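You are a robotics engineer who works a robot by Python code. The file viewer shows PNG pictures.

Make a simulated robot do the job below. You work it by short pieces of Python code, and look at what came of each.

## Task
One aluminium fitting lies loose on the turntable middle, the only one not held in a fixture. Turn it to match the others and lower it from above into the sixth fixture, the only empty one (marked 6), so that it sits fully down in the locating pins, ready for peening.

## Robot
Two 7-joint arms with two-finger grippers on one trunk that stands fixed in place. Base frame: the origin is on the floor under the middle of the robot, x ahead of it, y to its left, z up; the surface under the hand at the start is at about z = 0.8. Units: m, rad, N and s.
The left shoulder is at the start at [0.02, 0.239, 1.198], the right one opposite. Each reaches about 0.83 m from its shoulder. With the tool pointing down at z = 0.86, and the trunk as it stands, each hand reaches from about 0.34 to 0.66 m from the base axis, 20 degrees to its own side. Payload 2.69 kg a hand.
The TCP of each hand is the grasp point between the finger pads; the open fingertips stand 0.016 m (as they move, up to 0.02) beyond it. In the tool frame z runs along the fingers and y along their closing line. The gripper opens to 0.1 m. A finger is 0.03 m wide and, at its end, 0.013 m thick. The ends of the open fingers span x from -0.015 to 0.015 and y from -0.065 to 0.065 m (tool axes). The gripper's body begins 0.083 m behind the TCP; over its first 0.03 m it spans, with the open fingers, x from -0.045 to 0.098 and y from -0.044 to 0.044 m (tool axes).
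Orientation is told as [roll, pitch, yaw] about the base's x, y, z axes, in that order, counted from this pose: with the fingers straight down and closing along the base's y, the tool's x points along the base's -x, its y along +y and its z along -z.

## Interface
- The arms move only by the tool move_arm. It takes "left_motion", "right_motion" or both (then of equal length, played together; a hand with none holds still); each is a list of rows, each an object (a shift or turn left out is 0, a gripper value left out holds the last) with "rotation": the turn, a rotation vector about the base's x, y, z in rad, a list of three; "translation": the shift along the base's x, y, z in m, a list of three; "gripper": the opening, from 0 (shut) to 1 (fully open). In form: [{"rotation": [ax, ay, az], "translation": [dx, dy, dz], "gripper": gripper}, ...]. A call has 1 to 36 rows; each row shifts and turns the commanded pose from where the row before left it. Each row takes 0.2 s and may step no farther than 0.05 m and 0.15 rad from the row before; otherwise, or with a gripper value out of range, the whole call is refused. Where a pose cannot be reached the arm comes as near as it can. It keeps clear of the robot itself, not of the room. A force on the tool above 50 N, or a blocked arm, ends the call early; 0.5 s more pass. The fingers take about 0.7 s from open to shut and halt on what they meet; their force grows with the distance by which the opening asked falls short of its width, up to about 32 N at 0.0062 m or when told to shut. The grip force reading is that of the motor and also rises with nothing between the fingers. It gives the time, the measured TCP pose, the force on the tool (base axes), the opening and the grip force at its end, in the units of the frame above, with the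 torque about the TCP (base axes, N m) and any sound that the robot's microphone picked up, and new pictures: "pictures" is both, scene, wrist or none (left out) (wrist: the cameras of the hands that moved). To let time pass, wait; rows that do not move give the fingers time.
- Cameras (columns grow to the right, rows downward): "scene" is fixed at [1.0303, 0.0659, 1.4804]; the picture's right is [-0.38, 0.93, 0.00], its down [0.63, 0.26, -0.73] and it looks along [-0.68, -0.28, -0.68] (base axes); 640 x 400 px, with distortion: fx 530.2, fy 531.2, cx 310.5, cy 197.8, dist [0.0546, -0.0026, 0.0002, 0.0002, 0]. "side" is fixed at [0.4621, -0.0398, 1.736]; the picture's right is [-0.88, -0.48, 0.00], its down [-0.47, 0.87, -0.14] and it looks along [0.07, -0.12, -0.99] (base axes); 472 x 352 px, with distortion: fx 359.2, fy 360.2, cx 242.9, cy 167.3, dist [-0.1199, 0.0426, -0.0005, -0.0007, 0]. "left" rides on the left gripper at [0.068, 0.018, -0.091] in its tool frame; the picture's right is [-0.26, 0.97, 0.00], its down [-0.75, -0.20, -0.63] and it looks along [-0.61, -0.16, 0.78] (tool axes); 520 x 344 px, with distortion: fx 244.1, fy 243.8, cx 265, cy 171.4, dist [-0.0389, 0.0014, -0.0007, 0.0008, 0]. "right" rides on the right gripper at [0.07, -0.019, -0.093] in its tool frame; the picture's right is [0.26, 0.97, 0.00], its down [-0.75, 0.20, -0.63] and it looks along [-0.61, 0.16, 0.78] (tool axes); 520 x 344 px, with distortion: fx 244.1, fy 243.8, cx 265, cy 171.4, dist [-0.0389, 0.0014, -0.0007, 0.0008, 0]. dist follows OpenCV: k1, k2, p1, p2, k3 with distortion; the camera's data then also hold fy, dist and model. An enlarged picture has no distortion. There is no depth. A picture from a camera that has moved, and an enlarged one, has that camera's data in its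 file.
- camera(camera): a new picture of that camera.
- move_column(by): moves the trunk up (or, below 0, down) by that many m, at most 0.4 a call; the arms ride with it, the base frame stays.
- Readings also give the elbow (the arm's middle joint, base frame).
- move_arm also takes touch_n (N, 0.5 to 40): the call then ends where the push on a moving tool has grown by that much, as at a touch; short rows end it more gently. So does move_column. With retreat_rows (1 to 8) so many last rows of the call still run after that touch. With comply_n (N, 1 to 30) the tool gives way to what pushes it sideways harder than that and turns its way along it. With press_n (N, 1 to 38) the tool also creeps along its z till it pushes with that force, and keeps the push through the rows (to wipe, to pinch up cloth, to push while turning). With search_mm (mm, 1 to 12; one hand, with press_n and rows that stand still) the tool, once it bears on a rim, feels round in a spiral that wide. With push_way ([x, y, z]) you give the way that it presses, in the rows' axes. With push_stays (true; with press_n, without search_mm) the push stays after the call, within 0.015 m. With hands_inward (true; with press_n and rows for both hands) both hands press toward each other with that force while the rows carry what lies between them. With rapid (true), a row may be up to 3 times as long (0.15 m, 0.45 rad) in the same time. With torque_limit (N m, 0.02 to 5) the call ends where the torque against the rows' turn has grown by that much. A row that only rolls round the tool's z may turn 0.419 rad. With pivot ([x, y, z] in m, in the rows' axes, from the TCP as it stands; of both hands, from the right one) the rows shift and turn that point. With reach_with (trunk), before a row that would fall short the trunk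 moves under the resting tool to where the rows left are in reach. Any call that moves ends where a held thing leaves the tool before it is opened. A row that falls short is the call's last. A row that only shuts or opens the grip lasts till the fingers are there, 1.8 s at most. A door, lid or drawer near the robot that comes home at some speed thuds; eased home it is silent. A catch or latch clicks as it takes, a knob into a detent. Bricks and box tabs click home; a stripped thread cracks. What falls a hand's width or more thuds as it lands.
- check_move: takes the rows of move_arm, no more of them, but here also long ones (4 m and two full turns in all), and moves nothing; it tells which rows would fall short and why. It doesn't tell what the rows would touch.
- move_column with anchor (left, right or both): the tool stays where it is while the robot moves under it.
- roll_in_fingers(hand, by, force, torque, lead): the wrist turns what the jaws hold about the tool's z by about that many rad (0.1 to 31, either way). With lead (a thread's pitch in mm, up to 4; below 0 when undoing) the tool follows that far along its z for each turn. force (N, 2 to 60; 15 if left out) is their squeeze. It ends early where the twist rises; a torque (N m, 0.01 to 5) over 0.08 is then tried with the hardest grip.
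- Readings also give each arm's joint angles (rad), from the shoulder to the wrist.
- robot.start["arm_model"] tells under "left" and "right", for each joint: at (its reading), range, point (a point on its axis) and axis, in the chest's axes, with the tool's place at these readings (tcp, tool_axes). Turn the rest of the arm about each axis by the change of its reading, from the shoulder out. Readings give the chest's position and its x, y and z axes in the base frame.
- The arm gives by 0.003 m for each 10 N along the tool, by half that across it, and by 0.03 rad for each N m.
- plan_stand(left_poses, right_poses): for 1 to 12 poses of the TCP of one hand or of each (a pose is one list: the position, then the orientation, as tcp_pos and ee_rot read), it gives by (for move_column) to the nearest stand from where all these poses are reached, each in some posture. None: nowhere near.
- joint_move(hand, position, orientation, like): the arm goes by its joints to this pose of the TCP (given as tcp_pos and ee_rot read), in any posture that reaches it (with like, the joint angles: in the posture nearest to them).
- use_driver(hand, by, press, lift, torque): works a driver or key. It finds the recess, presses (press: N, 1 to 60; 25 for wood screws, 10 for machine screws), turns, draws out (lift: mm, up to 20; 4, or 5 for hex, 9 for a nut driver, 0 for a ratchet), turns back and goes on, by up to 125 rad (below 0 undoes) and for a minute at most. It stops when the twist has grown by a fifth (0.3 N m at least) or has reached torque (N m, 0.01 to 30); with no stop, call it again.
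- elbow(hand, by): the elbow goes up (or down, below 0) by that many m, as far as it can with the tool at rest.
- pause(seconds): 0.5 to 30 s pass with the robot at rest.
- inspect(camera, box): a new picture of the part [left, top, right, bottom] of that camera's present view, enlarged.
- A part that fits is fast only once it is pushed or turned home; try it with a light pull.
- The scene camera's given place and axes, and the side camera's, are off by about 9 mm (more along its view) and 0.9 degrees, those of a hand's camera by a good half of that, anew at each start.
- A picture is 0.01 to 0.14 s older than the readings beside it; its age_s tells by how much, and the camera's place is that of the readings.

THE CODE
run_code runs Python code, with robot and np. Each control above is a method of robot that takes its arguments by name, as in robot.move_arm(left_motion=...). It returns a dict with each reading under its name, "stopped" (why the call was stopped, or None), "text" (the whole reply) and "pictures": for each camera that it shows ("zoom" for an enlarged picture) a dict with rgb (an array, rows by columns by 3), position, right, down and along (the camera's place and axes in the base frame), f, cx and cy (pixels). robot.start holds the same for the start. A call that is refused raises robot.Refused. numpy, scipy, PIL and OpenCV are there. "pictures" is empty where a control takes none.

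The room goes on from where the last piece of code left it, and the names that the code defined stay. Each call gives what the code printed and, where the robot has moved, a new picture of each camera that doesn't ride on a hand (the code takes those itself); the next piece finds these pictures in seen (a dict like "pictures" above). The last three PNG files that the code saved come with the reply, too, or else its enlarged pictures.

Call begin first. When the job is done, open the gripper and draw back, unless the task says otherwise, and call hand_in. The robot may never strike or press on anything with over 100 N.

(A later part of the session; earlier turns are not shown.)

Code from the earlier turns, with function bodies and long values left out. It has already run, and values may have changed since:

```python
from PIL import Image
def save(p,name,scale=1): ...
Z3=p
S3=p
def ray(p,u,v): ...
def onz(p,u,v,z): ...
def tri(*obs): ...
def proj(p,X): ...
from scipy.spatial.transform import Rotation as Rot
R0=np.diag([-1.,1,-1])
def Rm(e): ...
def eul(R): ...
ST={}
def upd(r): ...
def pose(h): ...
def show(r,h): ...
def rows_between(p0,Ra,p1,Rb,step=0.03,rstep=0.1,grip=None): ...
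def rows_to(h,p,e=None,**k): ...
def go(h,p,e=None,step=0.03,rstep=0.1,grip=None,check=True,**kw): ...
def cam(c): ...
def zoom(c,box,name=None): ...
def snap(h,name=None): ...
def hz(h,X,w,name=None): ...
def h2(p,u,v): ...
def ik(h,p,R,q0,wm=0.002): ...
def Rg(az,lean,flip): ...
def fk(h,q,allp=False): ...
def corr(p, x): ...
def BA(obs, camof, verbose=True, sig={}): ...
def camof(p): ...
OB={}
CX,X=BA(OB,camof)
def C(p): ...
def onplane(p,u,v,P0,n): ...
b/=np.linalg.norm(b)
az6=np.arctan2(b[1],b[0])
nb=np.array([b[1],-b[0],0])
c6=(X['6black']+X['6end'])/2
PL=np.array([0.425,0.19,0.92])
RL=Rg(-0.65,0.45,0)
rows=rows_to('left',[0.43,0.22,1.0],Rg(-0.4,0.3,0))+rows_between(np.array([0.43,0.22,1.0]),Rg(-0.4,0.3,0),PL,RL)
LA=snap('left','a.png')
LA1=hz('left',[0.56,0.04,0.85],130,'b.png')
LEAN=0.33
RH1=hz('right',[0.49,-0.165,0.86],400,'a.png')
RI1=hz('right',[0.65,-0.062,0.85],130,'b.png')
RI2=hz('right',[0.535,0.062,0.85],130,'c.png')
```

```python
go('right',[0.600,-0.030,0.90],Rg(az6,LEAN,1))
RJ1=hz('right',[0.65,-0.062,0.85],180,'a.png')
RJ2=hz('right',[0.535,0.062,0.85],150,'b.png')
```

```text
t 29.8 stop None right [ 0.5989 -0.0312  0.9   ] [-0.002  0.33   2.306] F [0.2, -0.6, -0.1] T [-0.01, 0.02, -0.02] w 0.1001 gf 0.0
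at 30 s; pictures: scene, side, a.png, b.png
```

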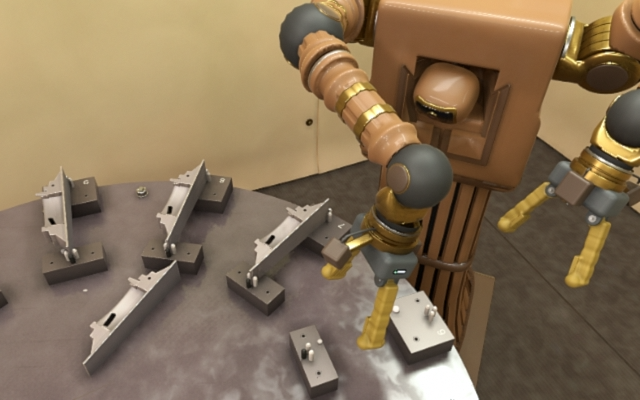

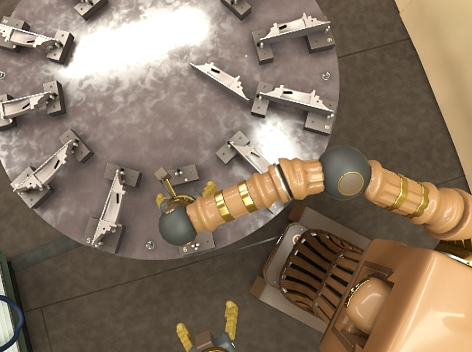

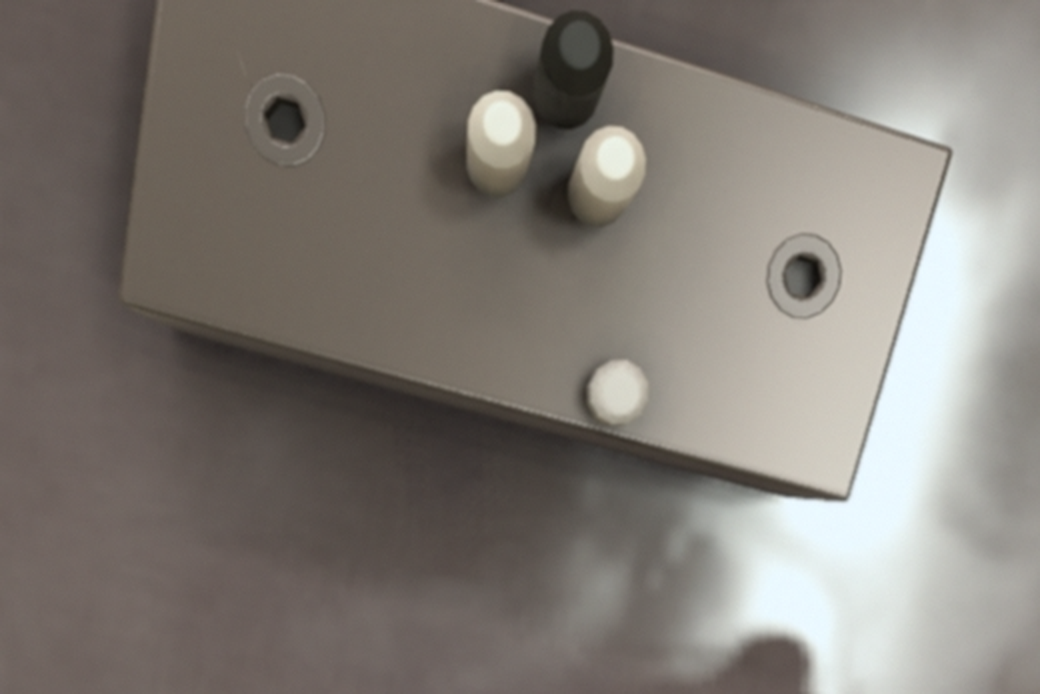

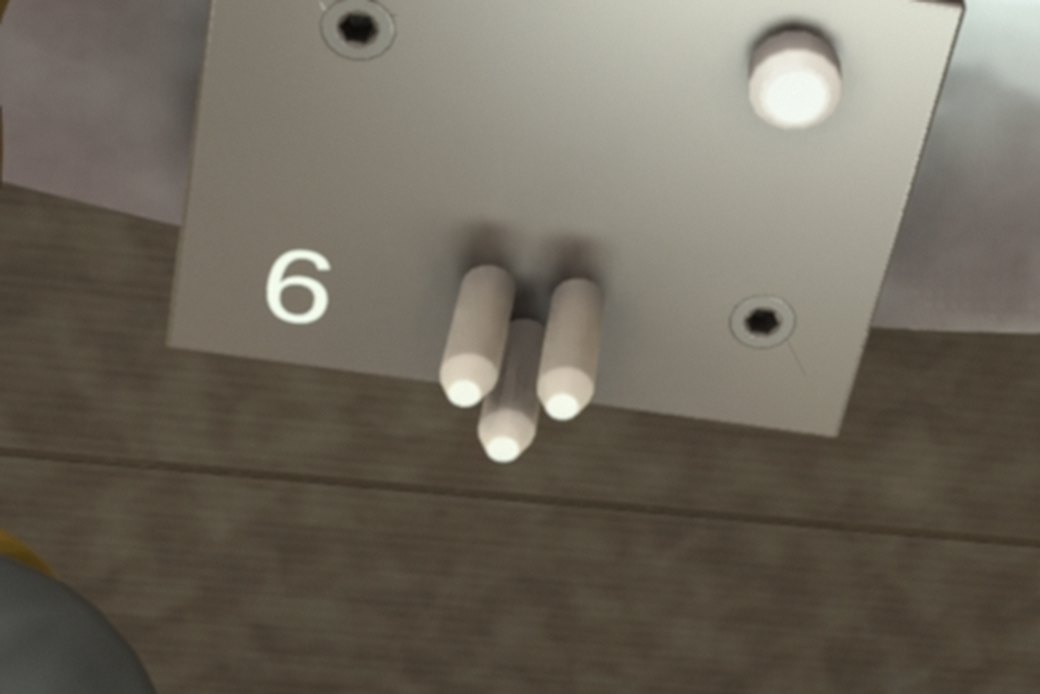

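```python
add={'6black':((571,73),(579,44),(534,540)),'6iL':((608,188),(615,157),(510,542)),'6iR':((492,153),(502,122),(557,536)),'6restI':((617,440),(618,392),(470,466)),'6h3':((813,316),(804,276),(401,480)),'6h4':((264,149),(285,119),(643,451))}
for k,(a_,b_,c_) in add.items(): OB[k]+=[h2(RI1,*a_),h2(RJ1,*b_),h2(LA1,*c_)]
add={'6h1':((740,337),(762,321),(304,148)),'6h2':((357,33),(358,28),(646,195)),'6restO':((771,98),(795,99),(360,269)),'6end':((497,431),(503,448),(494,203)),'6oL':((552,387),(562,406),(461,228)),'6oR':((460,373),(463,393),(535,218))}
for k,(a_,b_,c_) in add.items(): OB[k]+=[h2(RI2,*a_),h2(RJ2,*b_),h2(LA1,*c_)]
OB['7a']+=[h2(RH1,676,114)];OB['7b']+=[h2(RH1,508,61)];OB['7in']+=[h2(RH1,610,48)];OB['7out']+=[h2(RH1,476,613)]
OB['7hole']=[h2(RH1,542,511),(Z3,362,86),(S3,286,205)]
CX,X=BA(OB,camof)
go('right',[0.59,-0.03,0.96],Rg(az6,LEAN,1))
go('right',[0.60,-0.2,0.97],Rg(-0.4,LEAN,1))
go('right',[0.668,-0.343,0.91],Rg(-0.119,LEAN,1))
print(ST['right_joint angles'])
RK1=hz('right',[0.675,-0.34,0.84],440,'a.png')
```

```text
{'left': array([ 0.0005,  0.0082, -0.0087, -0.0022, -0.0004, -0.003 ]), 'right': array([-0.0014,  0.0018,  0.0047,  0.0008,  0.0022,  0.0078]), 'scene': array([ 0.006 ,  0.002 ,  0.0101,  0.0165,  0.0153, -0.0018]), 'side': array([-0.0051, -0.0073, -0.001 , -0.0009,  0.0114,  0.0142])}
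o_near [ 0.5698 -0.279   0.8502] res mm [0.6 1.3 0.4 0.4]
o_far [ 0.7572 -0.2838  0.8356] res mm [1.1 0.7 0.5 0.2]
o_hole [ 0.6128 -0.2951  0.8454] res mm [0.5 0.6 0.1 0.2]
o_prongU [ 0.6275 -0.3221  0.8445] res mm [0.4 0.4]
o_prongL [ 0.627  -0.3217  0.8061] res mm [0.9 0.8]
o_nearB [ 0.5696 -0.2787  0.8063] res mm [1.  0.8]
o_lug [ 0.7103 -0.3169  0.8369] res mm [0.6 0.5]
o_cornerA [ 0.631  -0.2827  0.8443] res mm [0.5 0.5]
fleck [ 0.6597 -0.4423  0.8046] res mm [2.3 4.1 0.8 1.  1.2 0.2]
8a [ 0.5687 -0.3746  0.835 ] res mm [0.4 1.8 1.1 1.  0.8 0.3 0.4]
8b [ 0.5566 -0.3158  0.8355] res mm [1.  1.8 1.  0.9 1.3 0.1 0.5]
7a [ 0.5617 -0.2233  0.8357] res mm [0.6 0.5 0.2 0.9]
7b [ 0.5803 -0.1666  0.8358] res mm [0.5 0.3 0.7]
far [ 0.774  -0.3407  0.8363] res mm [2.6 0.7 0.1 0.1]
near [ 0.5876 -0.3175  0.8498] res mm [0.8 0.9 0.4 0.2]
hole [ 0.6288 -0.3374  0.846 ] res mm [1.5 0.9 0.7 0.8 0.3]
cornerA [ 0.6498 -0.3269  0.8426] res mm [1.2 0.9 1.5 0.7]
prongU [ 0.6409 -0.3663  0.8438] res mm [1.8 0.8 1.5 0.5]
lug [ 0.723  -0.3692  0.8382] res mm [2.7 0.5 1.6 0.9]
6black [ 0.6601 -0.0755  0.8522] res mm [0.4 1.2 0.8 0.5 0.2]
6restO [0.5407 0.0201 0.8418] res mm [0.7 0.1 0.  1.1 0. ]
6restI [ 0.632  -0.0631  0.8405] res mm [0.1 0.6 0.1 0.9 0.2]
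6h1 [0.5117 0.0455 0.8367] res mm [0.2 0.4 0.4 0.2 0.3]
6h2 [0.5762 0.0583 0.8363] res mm [0.2 0.6 0.6 0.4 0.3]
6h3 [ 0.6303 -0.088   0.8364] res mm [0.2 0.7 0.3 0.9 0.4]
6h4 [ 0.6748 -0.0483  0.8362] res mm [0.2 1.3 0.1 1.2 0.1]
6end [0.528  0.0715 0.8544] res mm [0.2 0.4 0.6 0.1 0.1]
6oL [0.529  0.0619 0.8545] res mm [0.2 0.6 0.6 0.4 0.2]
6oR [0.5377 0.0698 0.8544] res mm [0.1 0.1 0.3 0.3 0.2]
6iL [ 0.65   -0.0726  0.8541] res mm [0.3 2.  1.  0.3 0.2]
6iR [ 0.6586 -0.065   0.854 ] res mm [0.3 0.8 0.8 0.5 0.3]
7in [ 0.5768 -0.1946  0.8665] res mm [0.3 1.1 1.6]
7out [ 0.3978 -0.1375  0.8816] res mm [0.2 0.2 0.4]
7hole [ 0.4339 -0.1649  0.8766] res mm [0.1 0.2 0.4]
t 31.0 stop None right [ 0.5901 -0.0292  0.9615] [-0.004  0.33   2.307] F [0.0, -0.2, 0.3] T [0.03, -0.02, 0.02] w 0.1001 gf 0.0
t 32.8 stop None right [ 0.6017 -0.2007  0.9706] [-0.002  0.334  2.746] F [0.5, 0.3, 0.6] T [0.0, 0.01, -0.02] w 0.1001 gf 0.1
t 34.6 stop None right [ 0.6673 -0.34    0.9083] [0.   0.32 3.02] F [0.3, -0.4, 0.7] T [0.0, 0.03, 0.0] w 0.1001 gf 0.0
[1.88, 0.593, 1.164, 0.962, -1.375, -1.227, -2.681]
at 35 s; pictures: scene, side, a.png
```

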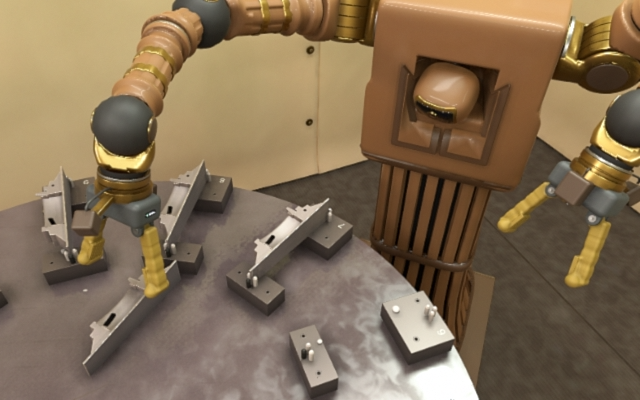

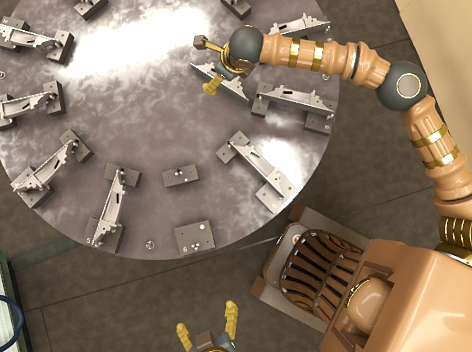

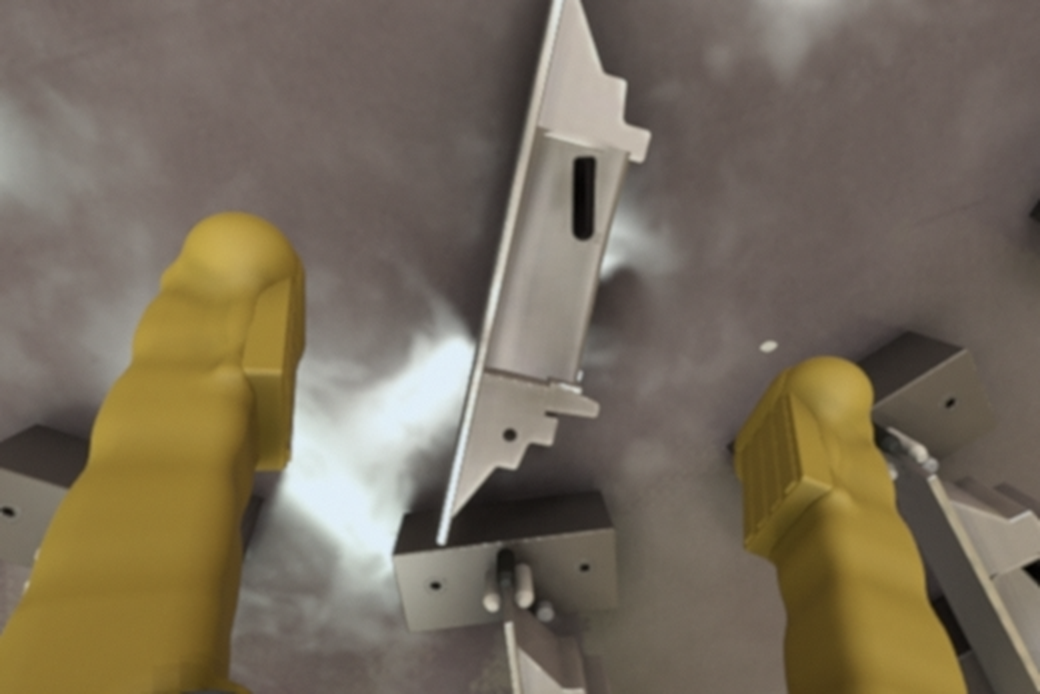

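```python
print(onz(*h2(C(RK1),510,435),0.846),onz(*h2(C(RK1),442,543),0.850),X['hole'],X['near'])
a=X['far']-X['near']; a[2]=0; a/=np.linalg.norm(a); nrm=np.array([a[1],-a[0],0]); azp=np.arctan2(a[1],a[0]); print(azp)
G=X['near']+0.094*a+0.015*nrm; G[2]=0.829; print(G)
RGp=Rg(azp,LEAN,1)
go('right',G+[0,0,0.045],RGp,grip=0.68,step=0.015)
upd(robot.pause(seconds=0.5))
RK2=snap('right','a.png')
Z8=zoom('scene',[50,240,240,390],'b.png')
```

```text
[ 0.6305 -0.3388  0.846 ] [ 0.5887 -0.3186  0.85  ] [ 0.6288 -0.3374  0.846 ] [ 0.5876 -0.3175  0.8498]
-0.12385510993097601
[ 0.679 -0.344  0.829]
t 35.7 stop None right [ 0.6796 -0.3458  0.8729] [-0.001  0.33   3.02 ] F [-0.1, 0.6, -0.2] T [0.01, 0.0, -0.03] w 0.0681 gf 0.1
at 36 s; pictures: scene, side, a.png, b.png
```

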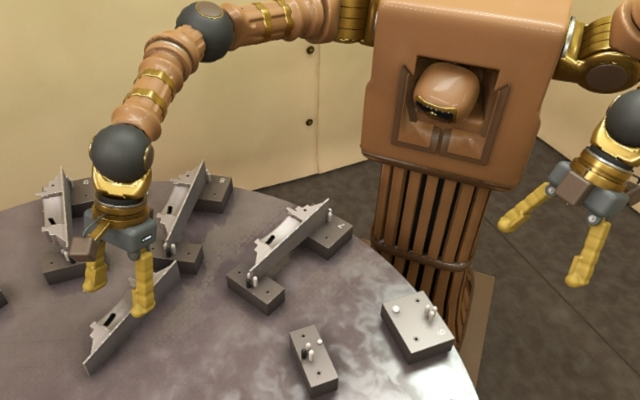

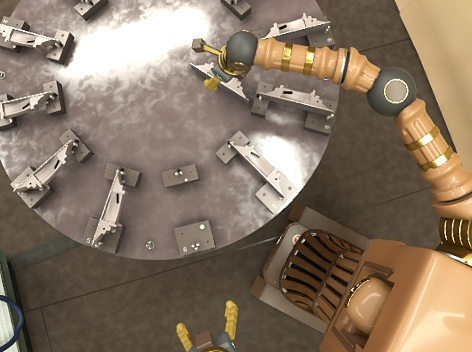

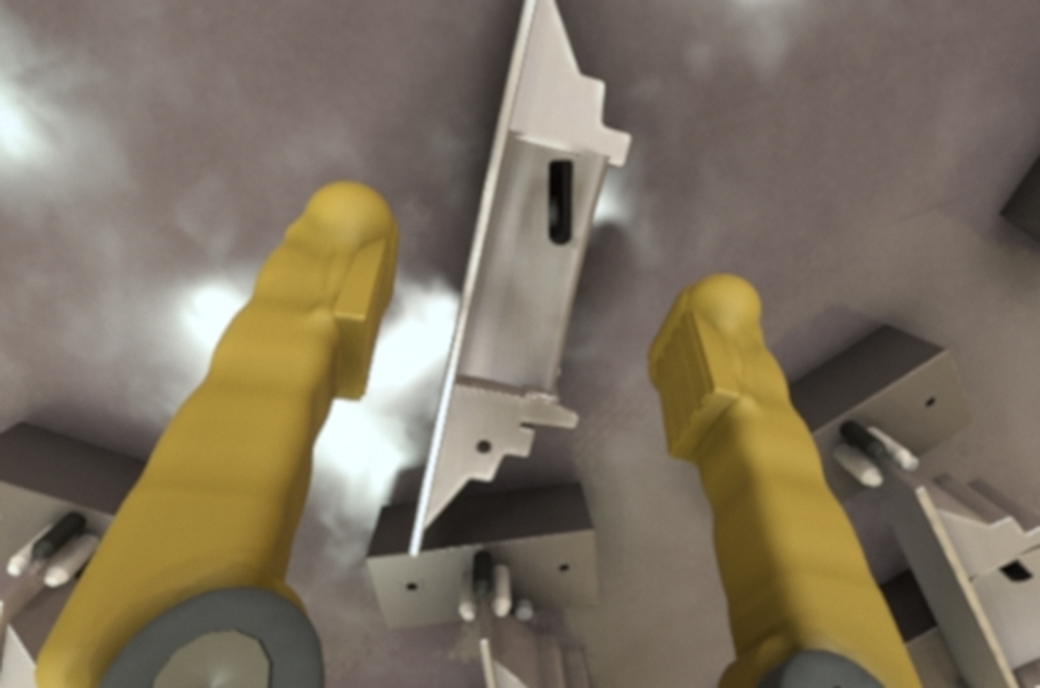

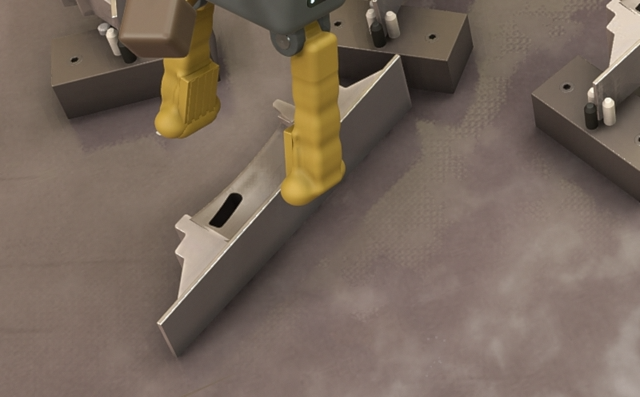

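```python
r=go('right',G+[0.001,0,-0.004],RGp,step=0.004,touch_n=4)
print(r['text'][:300])
RK3=snap('right','a.png')
Z8=zoom('scene',[50,240,240,390],'b.png')
```

```text
t 39.1 stop None right [ 0.6804 -0.3435  0.8263] [-0.001  0.33   3.02 ] F [-0.3, 0.6, 0.1] T [-0.01, 0.01, -0.02] w 0.0681 gf 0.1
t: 39.1
left_tcp_pos: [0.4217, 0.1915, 0.9205]
left_ee_rot: [0.0, -0.453, -0.648]
left_contact_force: [-0.5, 0.6, -0.3]
left_ft_torque: [0.0, 0.03, 0.04]
left_gripper_width: 0.1
left_grip_force: 0.1
left_joint angles: [2.82, 0.384, 0.204, 2.255, -0.623, -0.271, -0.079]
left_elbow: [0.144, 0.3556, 1.
at 39 s; pictures: scene, side, a.png, b.png
```

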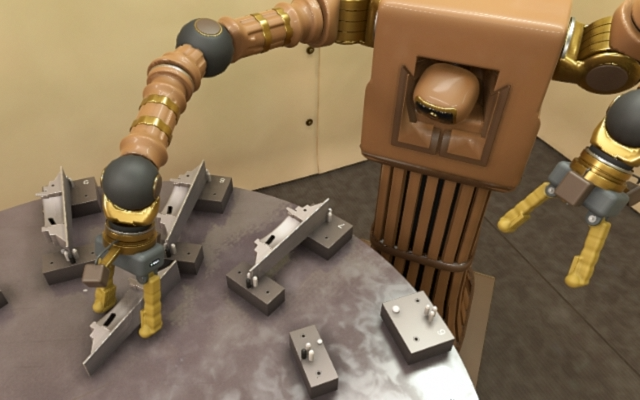

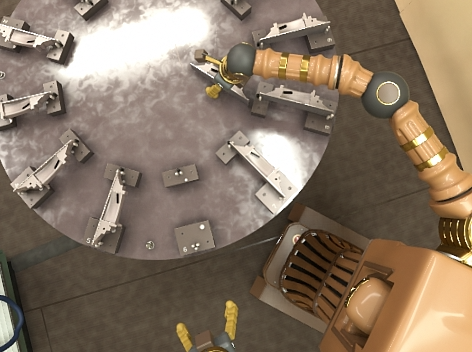

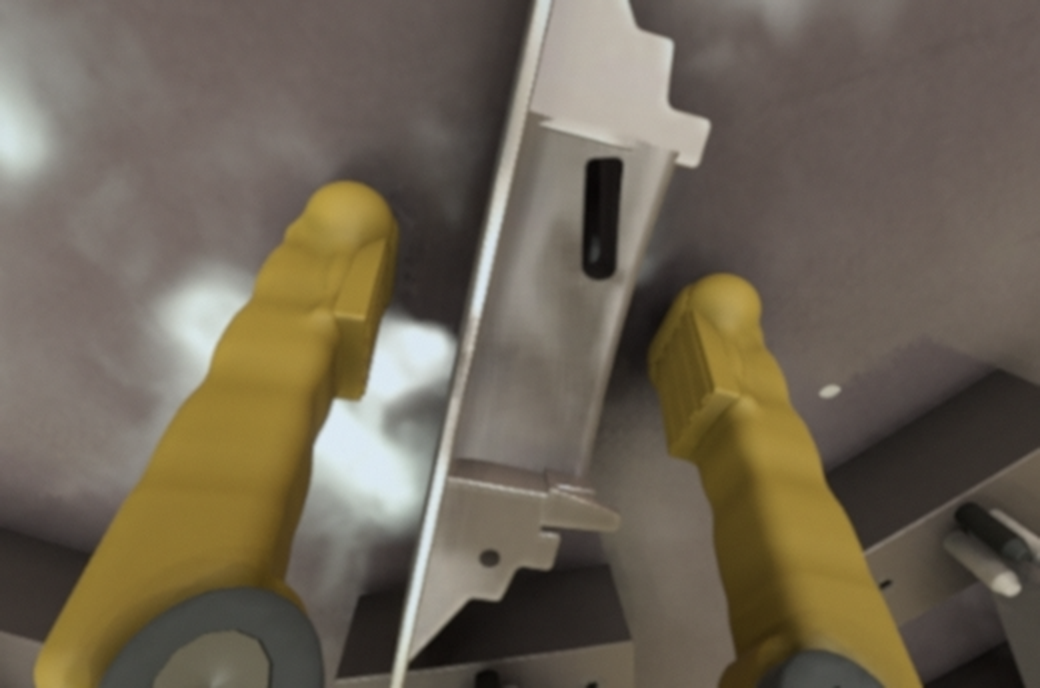

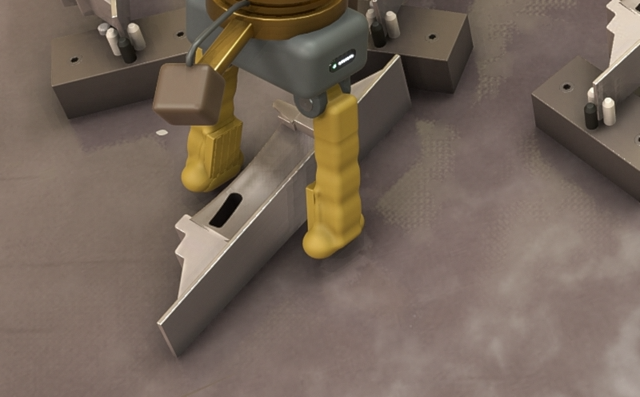

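```python
def intool(P,tcp): return tcp[1].T@(np.array(P)-tcp[0])
for uv,z in (((468,300),0.843),((621,330),0.829),((596,430),0.831),((645,230),0.833),((489,558),0.846)):
    P=onz(*h2(C(RK3),*uv),z); print(P,intool(P,RK3['tcp']))
r=upd(robot.move_arm(right_motion=[{'translation':[0,0,-0.001]}]*8,touch_n=2.5)); show(r,'right')
```

```text
[ 0.6911 -0.3274  0.843 ] [ 0.0136 -0.0173 -0.013 ]
[ 0.6833 -0.3626  0.829 ] [ 0.0058  0.0186 -0.0009]
[ 0.6579 -0.3605  0.831 ] [-0.0176  0.0196 -0.011 ]
[ 0.7066 -0.3623  0.833 ] [0.029  0.0155 0.0028]
[ 0.6314 -0.3366  0.846 ] [-0.0404 -0.0009 -0.0347]
t 41.2 stop stopped in row 8 (right hand): the force on the tool changed by as much as was asked; the commanded pose now lies on the row's line, as far along as the tool got right [ 0.6796 -0.3459  0.8209] [0.    0.331 3.018] F [0.3, -0.7, 1.9] T [-0.03, 0.01, 0.01] w 0.0681 gf 0.1
at 41 s; pictures: scene, side
```

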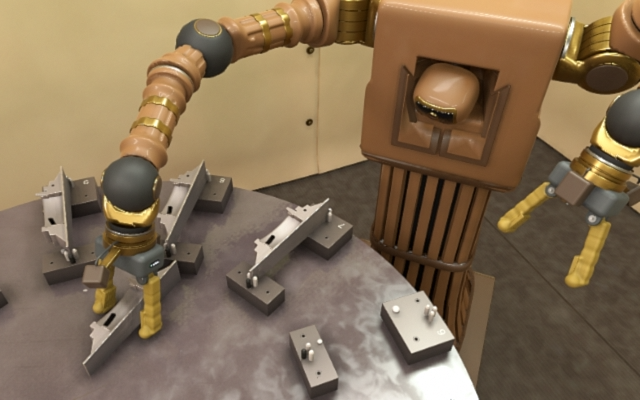

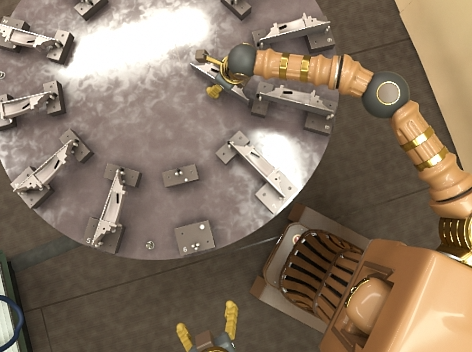

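```python
r=upd(robot.move_arm(right_motion=[{'translation':[0,0.0005,0.002]}]*2+[{}])); show(r,'right')
r=upd(robot.move_arm(right_motion=[{'gripper':g} for g in (0.58,0.5,0.44,0.39,0.35,0.31,0.26,0.2,0.0)]+[{}]*3)); show(r,'right')
RK4=snap('right','a.png'); GR0=pose('right')
Z9=zoom('scene',[50,240,240,390],'b.png')
```

```text
t 42.4 stop None right [ 0.6776 -0.3446  0.8249] [0.    0.33  3.018] F [0.6, -0.1, 0.0] T [0.02, 0.01, 0.03] w 0.0681 gf 0.0
t 45.6 stop None right [ 0.6776 -0.3446  0.825 ] [-0.001  0.334  3.015] F [0.1, 0.0, 1.4] T [0.04, -0.15, 0.02] w 0.0348 gf 31.0
at 46 s; pictures: scene, side, a.png, b.png
```

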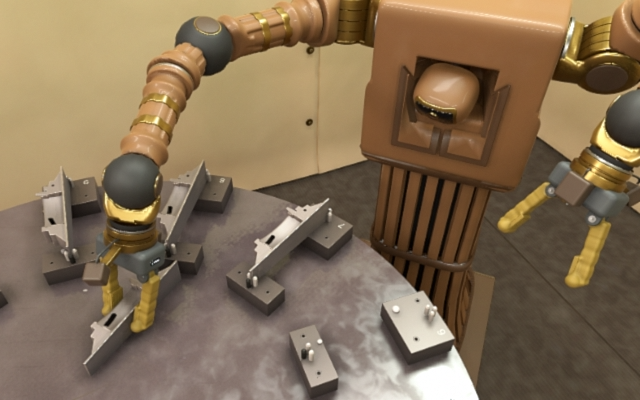

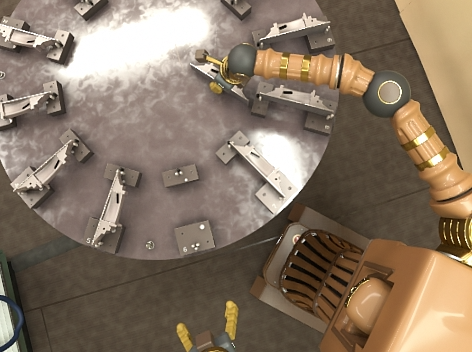

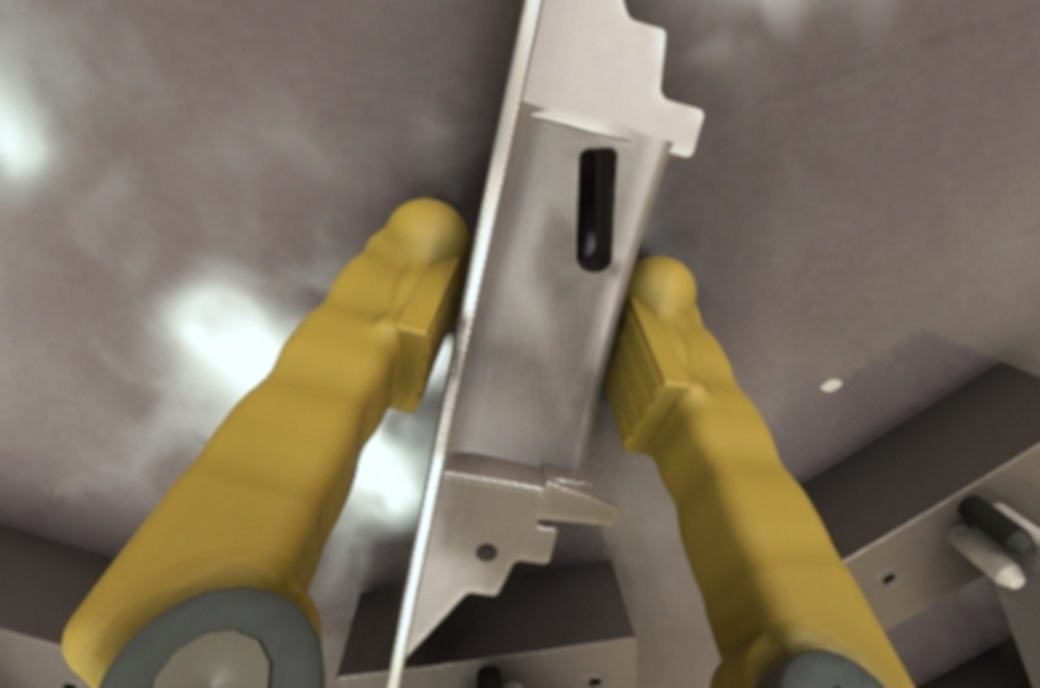

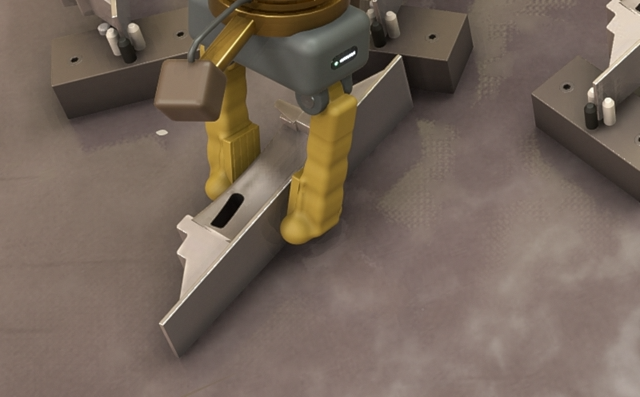

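```python
r=upd(robot.move_arm(right_motion=[{'translation':[0.0003,0,0.003]}]*7+[{}]*4)); show(r,'right')
RK5=snap('right','a.png')
Z10=zoom('scene',[50,240,240,390],'b.png')
```

```text
t 47.9 stop None right [ 0.6817 -0.3446  0.8448] [-0.001  0.332  3.014] F [0.3, -0.5, -3.7] T [-0.03, 0.0, 0.0] w 0.0348 gf 30.8
at 48 s; pictures: scene, side, a.png, b.png
```

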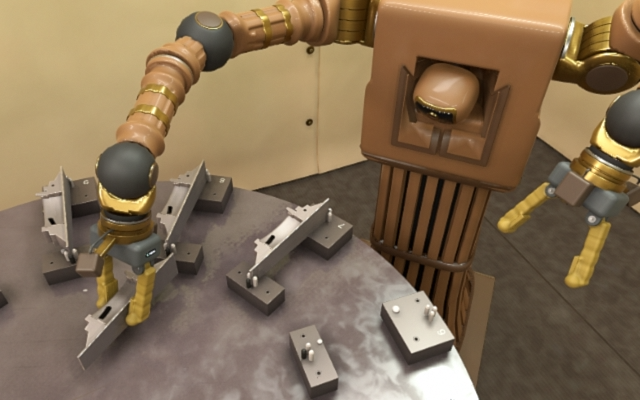

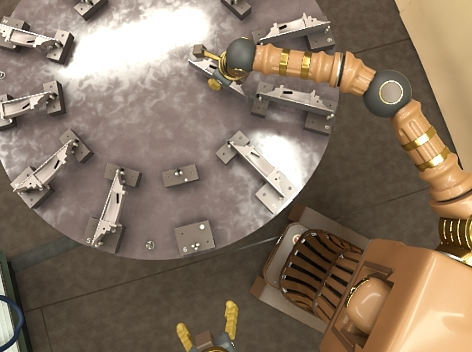

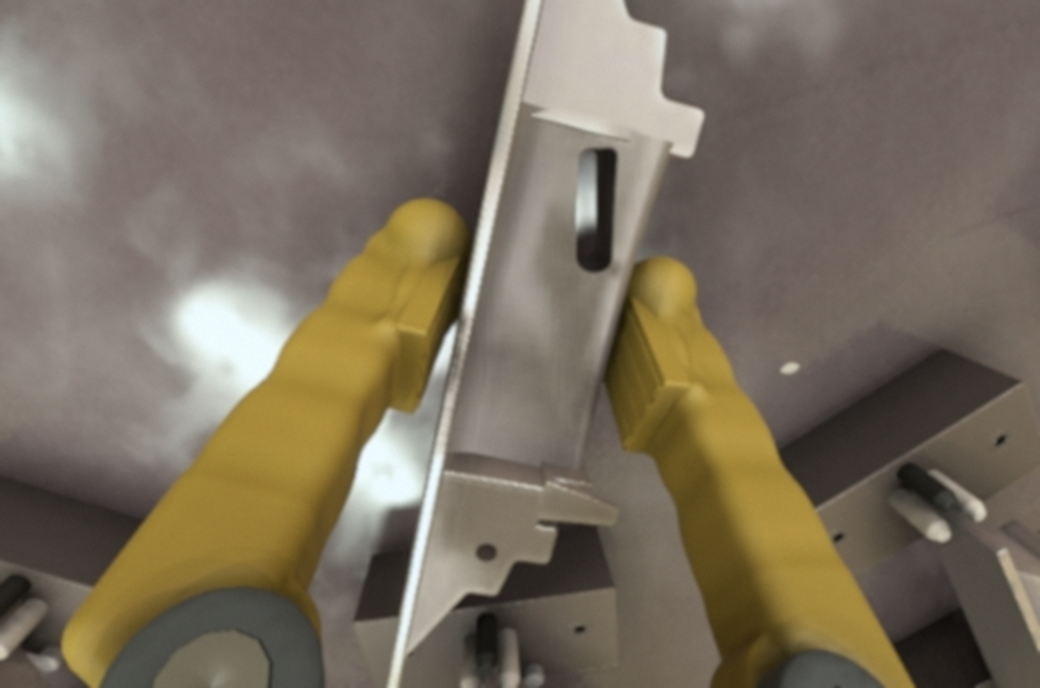

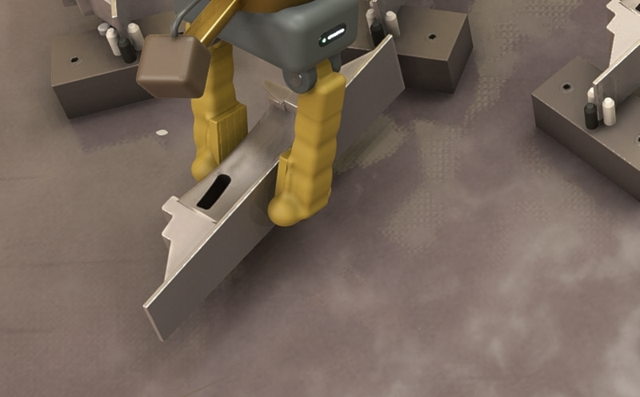

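```python
mo=(X['6oL']+X['6oR'])/2; mi=(X['6iL']+X['6iR'])/2
b=mi-mo; b[2]=0; b/=np.linalg.norm(b); az6=np.arctan2(b[1],b[0]); nb=np.array([b[1],-b[0],0]); c6=(X['6black']+X['6end'])/2
c6=c6+nb*(((mo+mi)/2-c6)@nb)
cp=(X['near']+X['far'])/2+np.array([0,0.0008,0])
Rz=Rot.from_euler('z',az6-azp).as_matrix()
SEAT=c6+Rz@(GR0[0]-cp); SEAT[2]=GR0[0][2]+0.031; RS=Rz@Rg(azp,0.333,1)@np.eye(3); RS=Rz@GR0[1]
print(az6,c6,SEAT,eul(RS))
go('right',[0.675,-0.343,0.945],GR0[1],step=0.015)
go('right',[0.62,-0.18,0.95],Rot.from_euler('z',-0.35).as_matrix()@GR0[1],step=0.02,rstep=0.05)
go('right',[SEAT[0],SEAT[1],0.945],RS,step=0.02,rstep=0.05)
go('right',SEAT+[0,0,0.048],RS,step=0.01)
print(ST['right_joint angles'])
RL0=snap('right','a.png')
LB1=hz('left',[0.56,0.04,0.87],170,'b.png'); LB1['cam']='left'
Z11=zoom('scene',[270,250,490,395],'c.png')
```

```text
-0.8392580205774294 [ 0.5941 -0.0019  0.8533] [ 0.5811 -0.0121  0.856 ] [-0.001   0.334   2.2996]
t 49.9 stop None right [ 0.6761 -0.3415  0.946 ] [0.002 0.331 3.016] F [0.0, -0.1, -2.7] T [0.02, 0.0, 0.01] w 0.0348 gf 30.4
t 52.1 stop None right [ 0.62   -0.1805  0.9502] [0.001 0.34  2.668] F [-0.2, 0.1, -3.3] T [-0.02, -0.02, 0.02] w 0.0348 gf 31.0
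t 54.4 stop None right [ 0.5798 -0.013   0.9436] [0.003 0.34  2.296] F [-1.0, -0.3, -3.5] T [-0.03, 0.02, 0.04] w 0.0348 gf 30.8
t 55.7 stop None right [ 0.5829 -0.012   0.9043] [-0.007  0.333  2.294] F [0.6, 0.1, -3.4] T [0.01, 0.0, 0.0] w 0.0348 gf 30.3
[1.948, -0.082, 1.108, 0.997, -1.323, -1.461, -1.309]
at 56 s; pictures: scene, side, a.png, b.png, c.png
```

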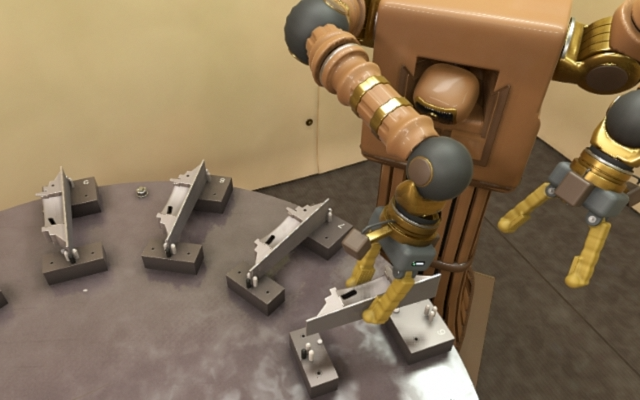

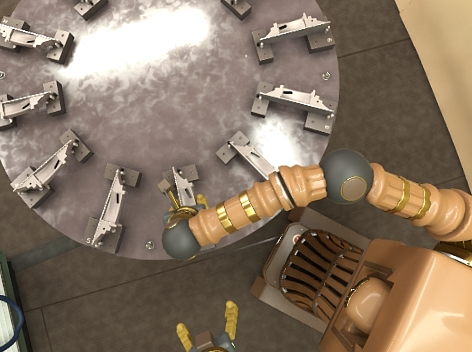

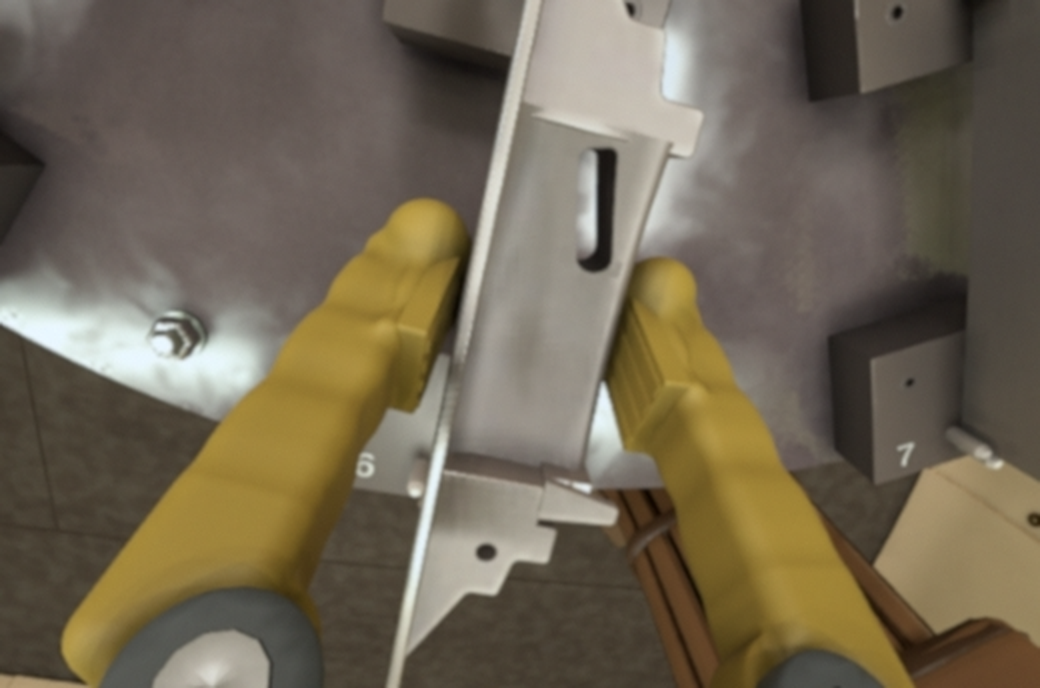

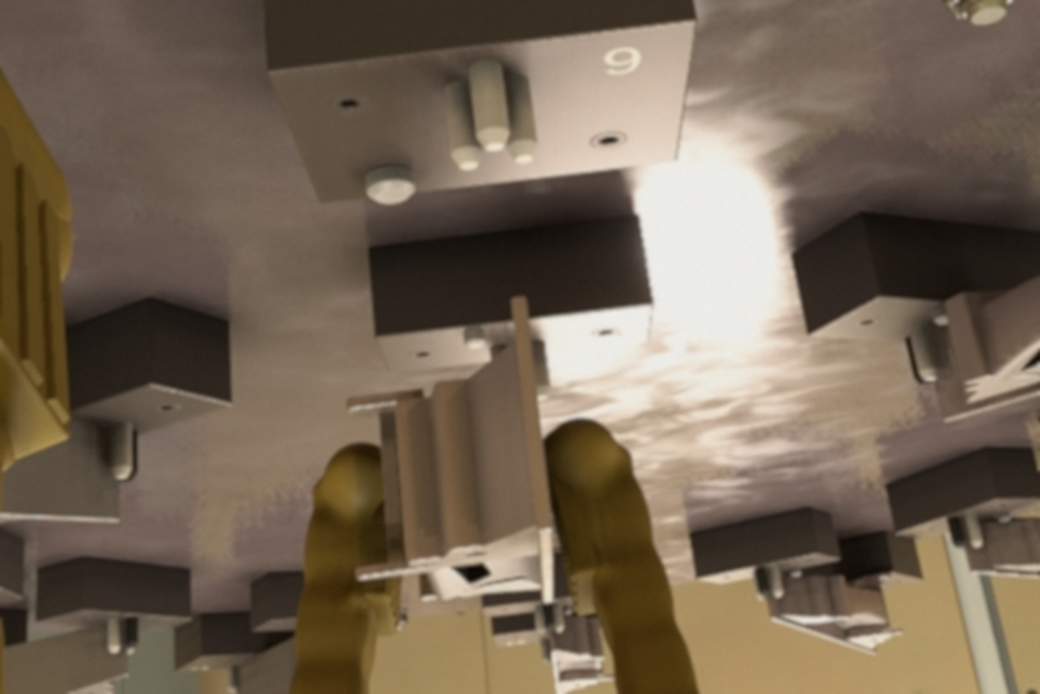

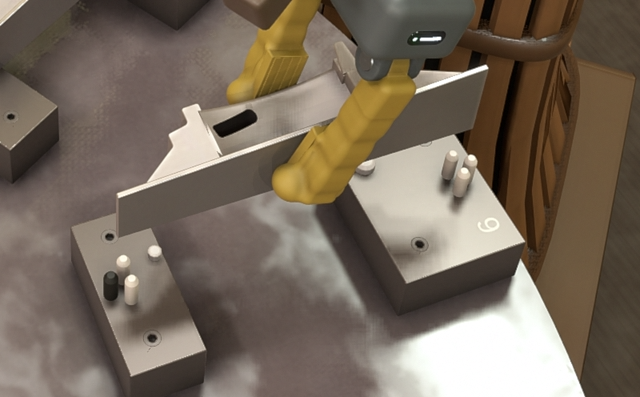

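```python
go('right',SEAT+[0,0,0.024],RS,step=0.004)
r=upd(robot.pause(seconds=0.5)); show(r,'right')
def looks(tag=''):
    global A1,A2,A3,A4
    A1=zoom('scene',[262,305,368,371]); A2=zoom('scene',[375,270,481,336])
    A3=hz('left',[0.53,0.069,0.872],100); A3['cam']='left'
    A4=zoom('side',[140,145,219,204])
    Image.fromarray(np.vstack([A1['rgb'],A2['rgb']])).resize((960,int((A1['rgb'].shape[0]+A2['rgb'].shape[0])*1.5)),Image.LANCZOS).save('a.png')
    save(A3,'b.png',2); save(A4,'c.png',2)
    print(A1['rgb'].shape,A2['rgb'].shape)
looks()
```

```text
t 57.5 stop None right [ 0.5799 -0.0121  0.8801] [-0.006  0.332  2.302] F [-0.3, -0.2, -2.3] T [-0.01, 0.01, 0.05] w 0.0348 gf 30.5
t 58.0 stop None right [ 0.5798 -0.0121  0.88  ] [-0.006  0.332  2.302] F [1.1, -0.1, -3.6] T [-0.01, -0.01, 0.0] w 0.0348 gf 30.3
(397, 640, 3) (397, 640, 3)
at 58 s; pictures: scene, side, a.png, b.png, c.png
```

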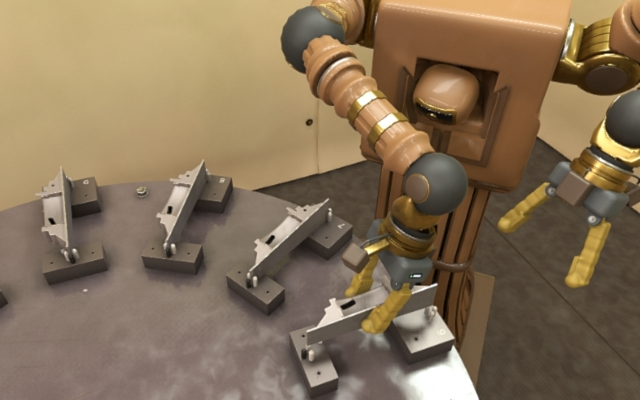

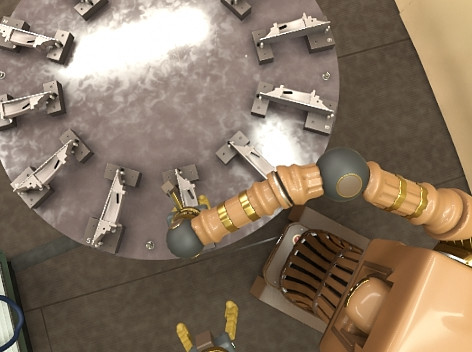

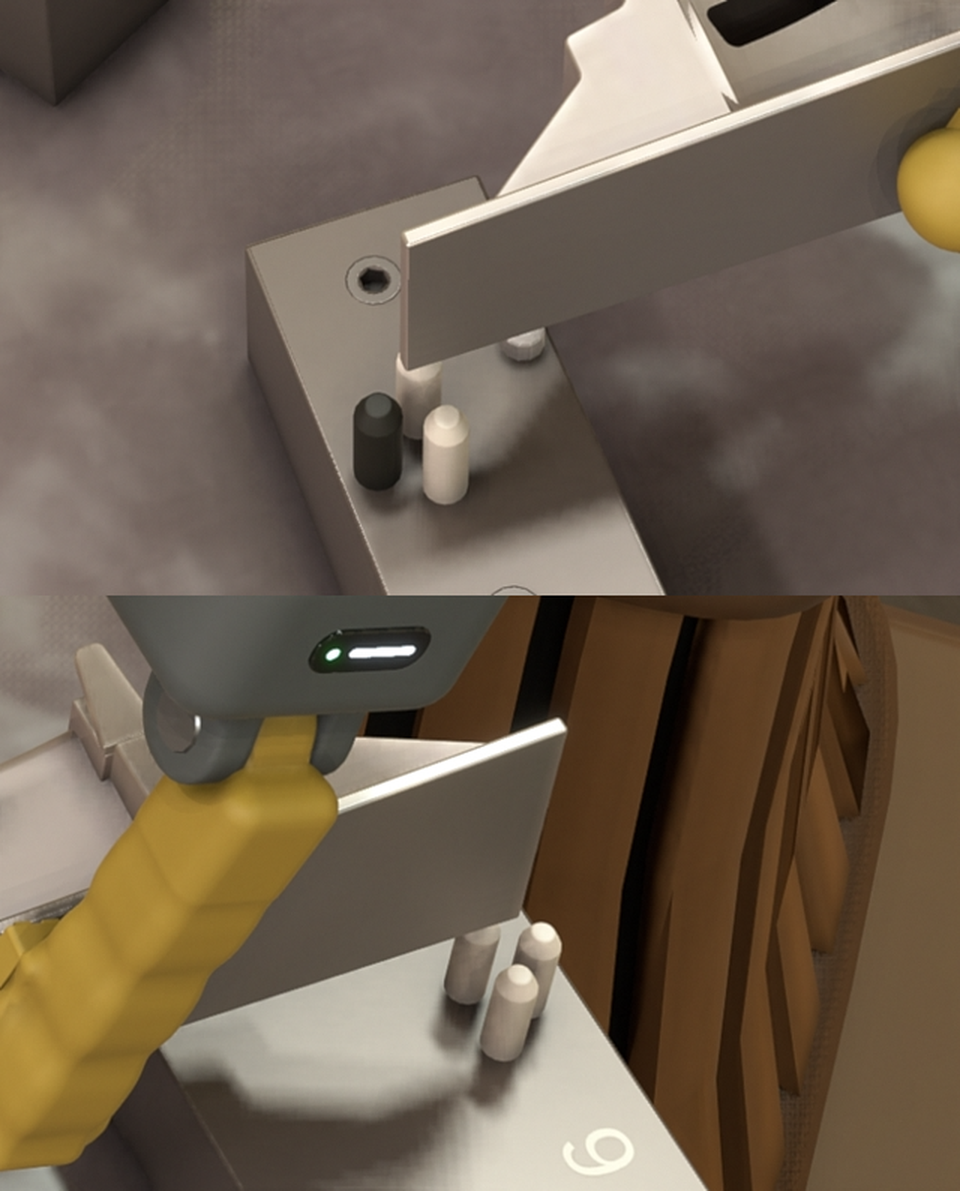

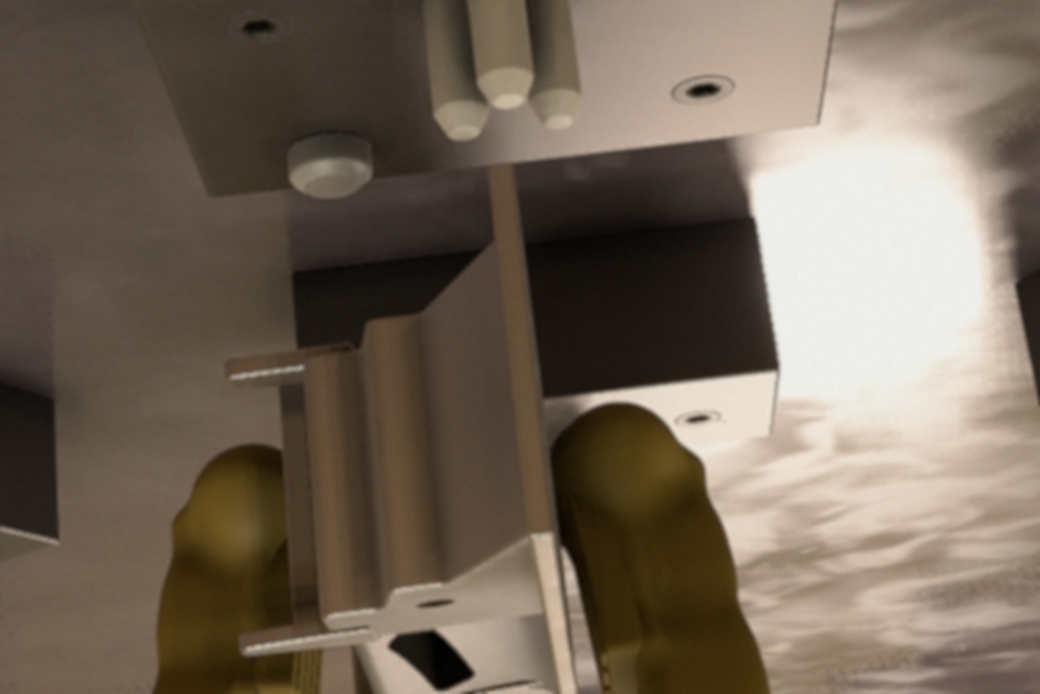

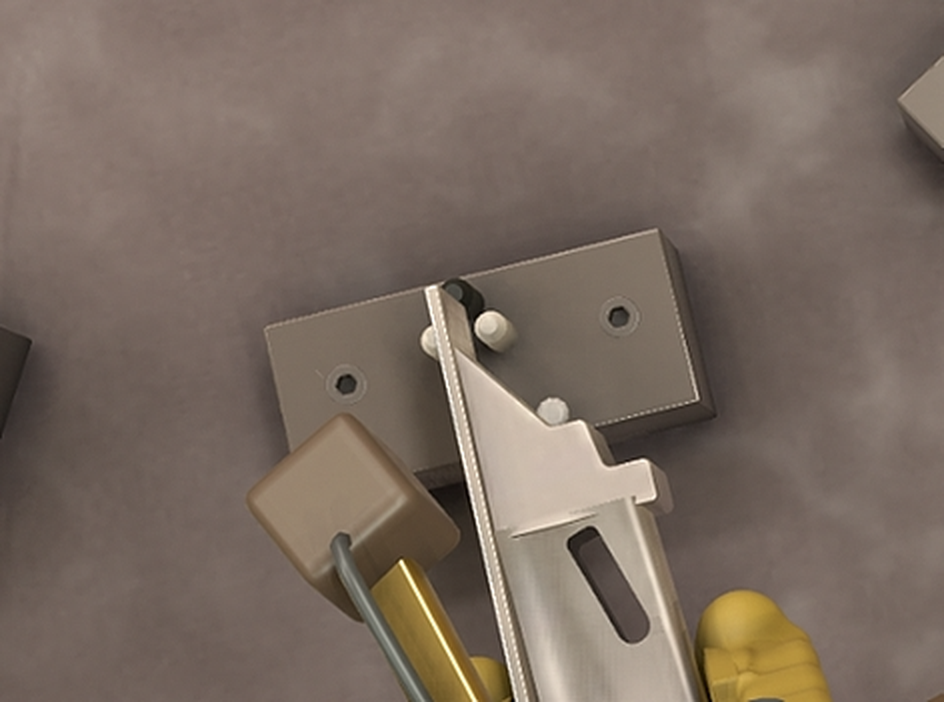

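```python
def s15(p,u,v,off=0): return (C(p),(u+.5)/1.5-.5,(v+.5)/1.5-.5-off)
def s2(p,u,v): return (C(p),(u+.5)/2-.5,(v+.5)/2-.5)
def loc(P,O): d=P-O; return np.round(1000*np.array([d@b,d@nb,d[2]]),1)
bk,e=tri(s15(A1,378,405),s2(A4,453,292)); print('black',bk,e)
it,e=tri(s15(A1,405.5,239.5),s2(A4,432,287)); print('inner top rel black (along,flange side,z)',loc(it,bk),e)
ib,e=tri(s15(A1,401,355),s2(A4,465,306)); print('inner bottom flange face',loc(ib,bk),e)
en,e=tri(s15(A2,542,934,397),s2(A3,508,101)); print('end',en,e)
pr,e=tri(s15(A2,519,976,397),s2(A3,558,122)); print('plain pin',loc(pr,en),e)
ot,e=tri(s15(A2,562,724.5,397),s2(A3,541,534)); print('outer top',loc(ot,en),e)
ob,e=tri(s15(A2,520,915,397),s2(A3,512,164)); print('outer bottom plain face',loc(ob,en),e)
print('pin dist',loc(bk,en),'part',loc(it,ot))
o1=onplane(*s2(A3,488,166),ob,b);o2=onplane(*s2(A3,512,164),ob,b); print('thick',loc(o1,o2))
o1=onplane(*s2(A3,476,78),en,b);o2=onplane(*s2(A3,534,72),en,b); print('pin dia',loc(o1,o2))
```

```text
black [ 0.6608 -0.0754  0.8539] [0.0003, 0.0003]
inner top rel black (along,flange side,z) [-4.5  1.3 37.8] [0.0003, 0.0003]
inner bottom flange face [-4.6  2.7  6.6] [0.0002, 0.0002]
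end [0.5286 0.0722 0.8539] [0.0007, 0.0007]
plain pin [ 7.5 -5.7 -0. ] [0.0006, 0.0006]
outer top [ 4.9  2.2 50.8] [0.001, 0.001]
outer bottom plain face [4.7 0.5 6.1] [0.0009, 0.0009]
pin dist [198.1   0.2   0.1] part [188.8  -0.7 -12.9]
thick [-0.   2.8 -0.1]
pin dia [-0.   6.9 -0.1]
at 58 s; pictures: none, as the robot has not moved
```

```python
d=-0.0016*nb+np.array([0,0,-0.004])
r=upd(robot.move_arm(right_motion=[{'translation':(d/3).tolist(),'rotation':[0,0,-0.0037/3]}]*3+[{}]*3)); show(r,'right')
looks()
```

```text
t 59.3 stop None right [ 0.5806 -0.0106  0.8773] [-0.006  0.332  2.302] F [-0.3, 0.4, -2.1] T [-0.02, 0.03, -0.01] w 0.0348 gf 30.0
(397, 640, 3) (397, 640, 3)
at 59 s; pictures: scene, side, a.png, b.png, c.png
```

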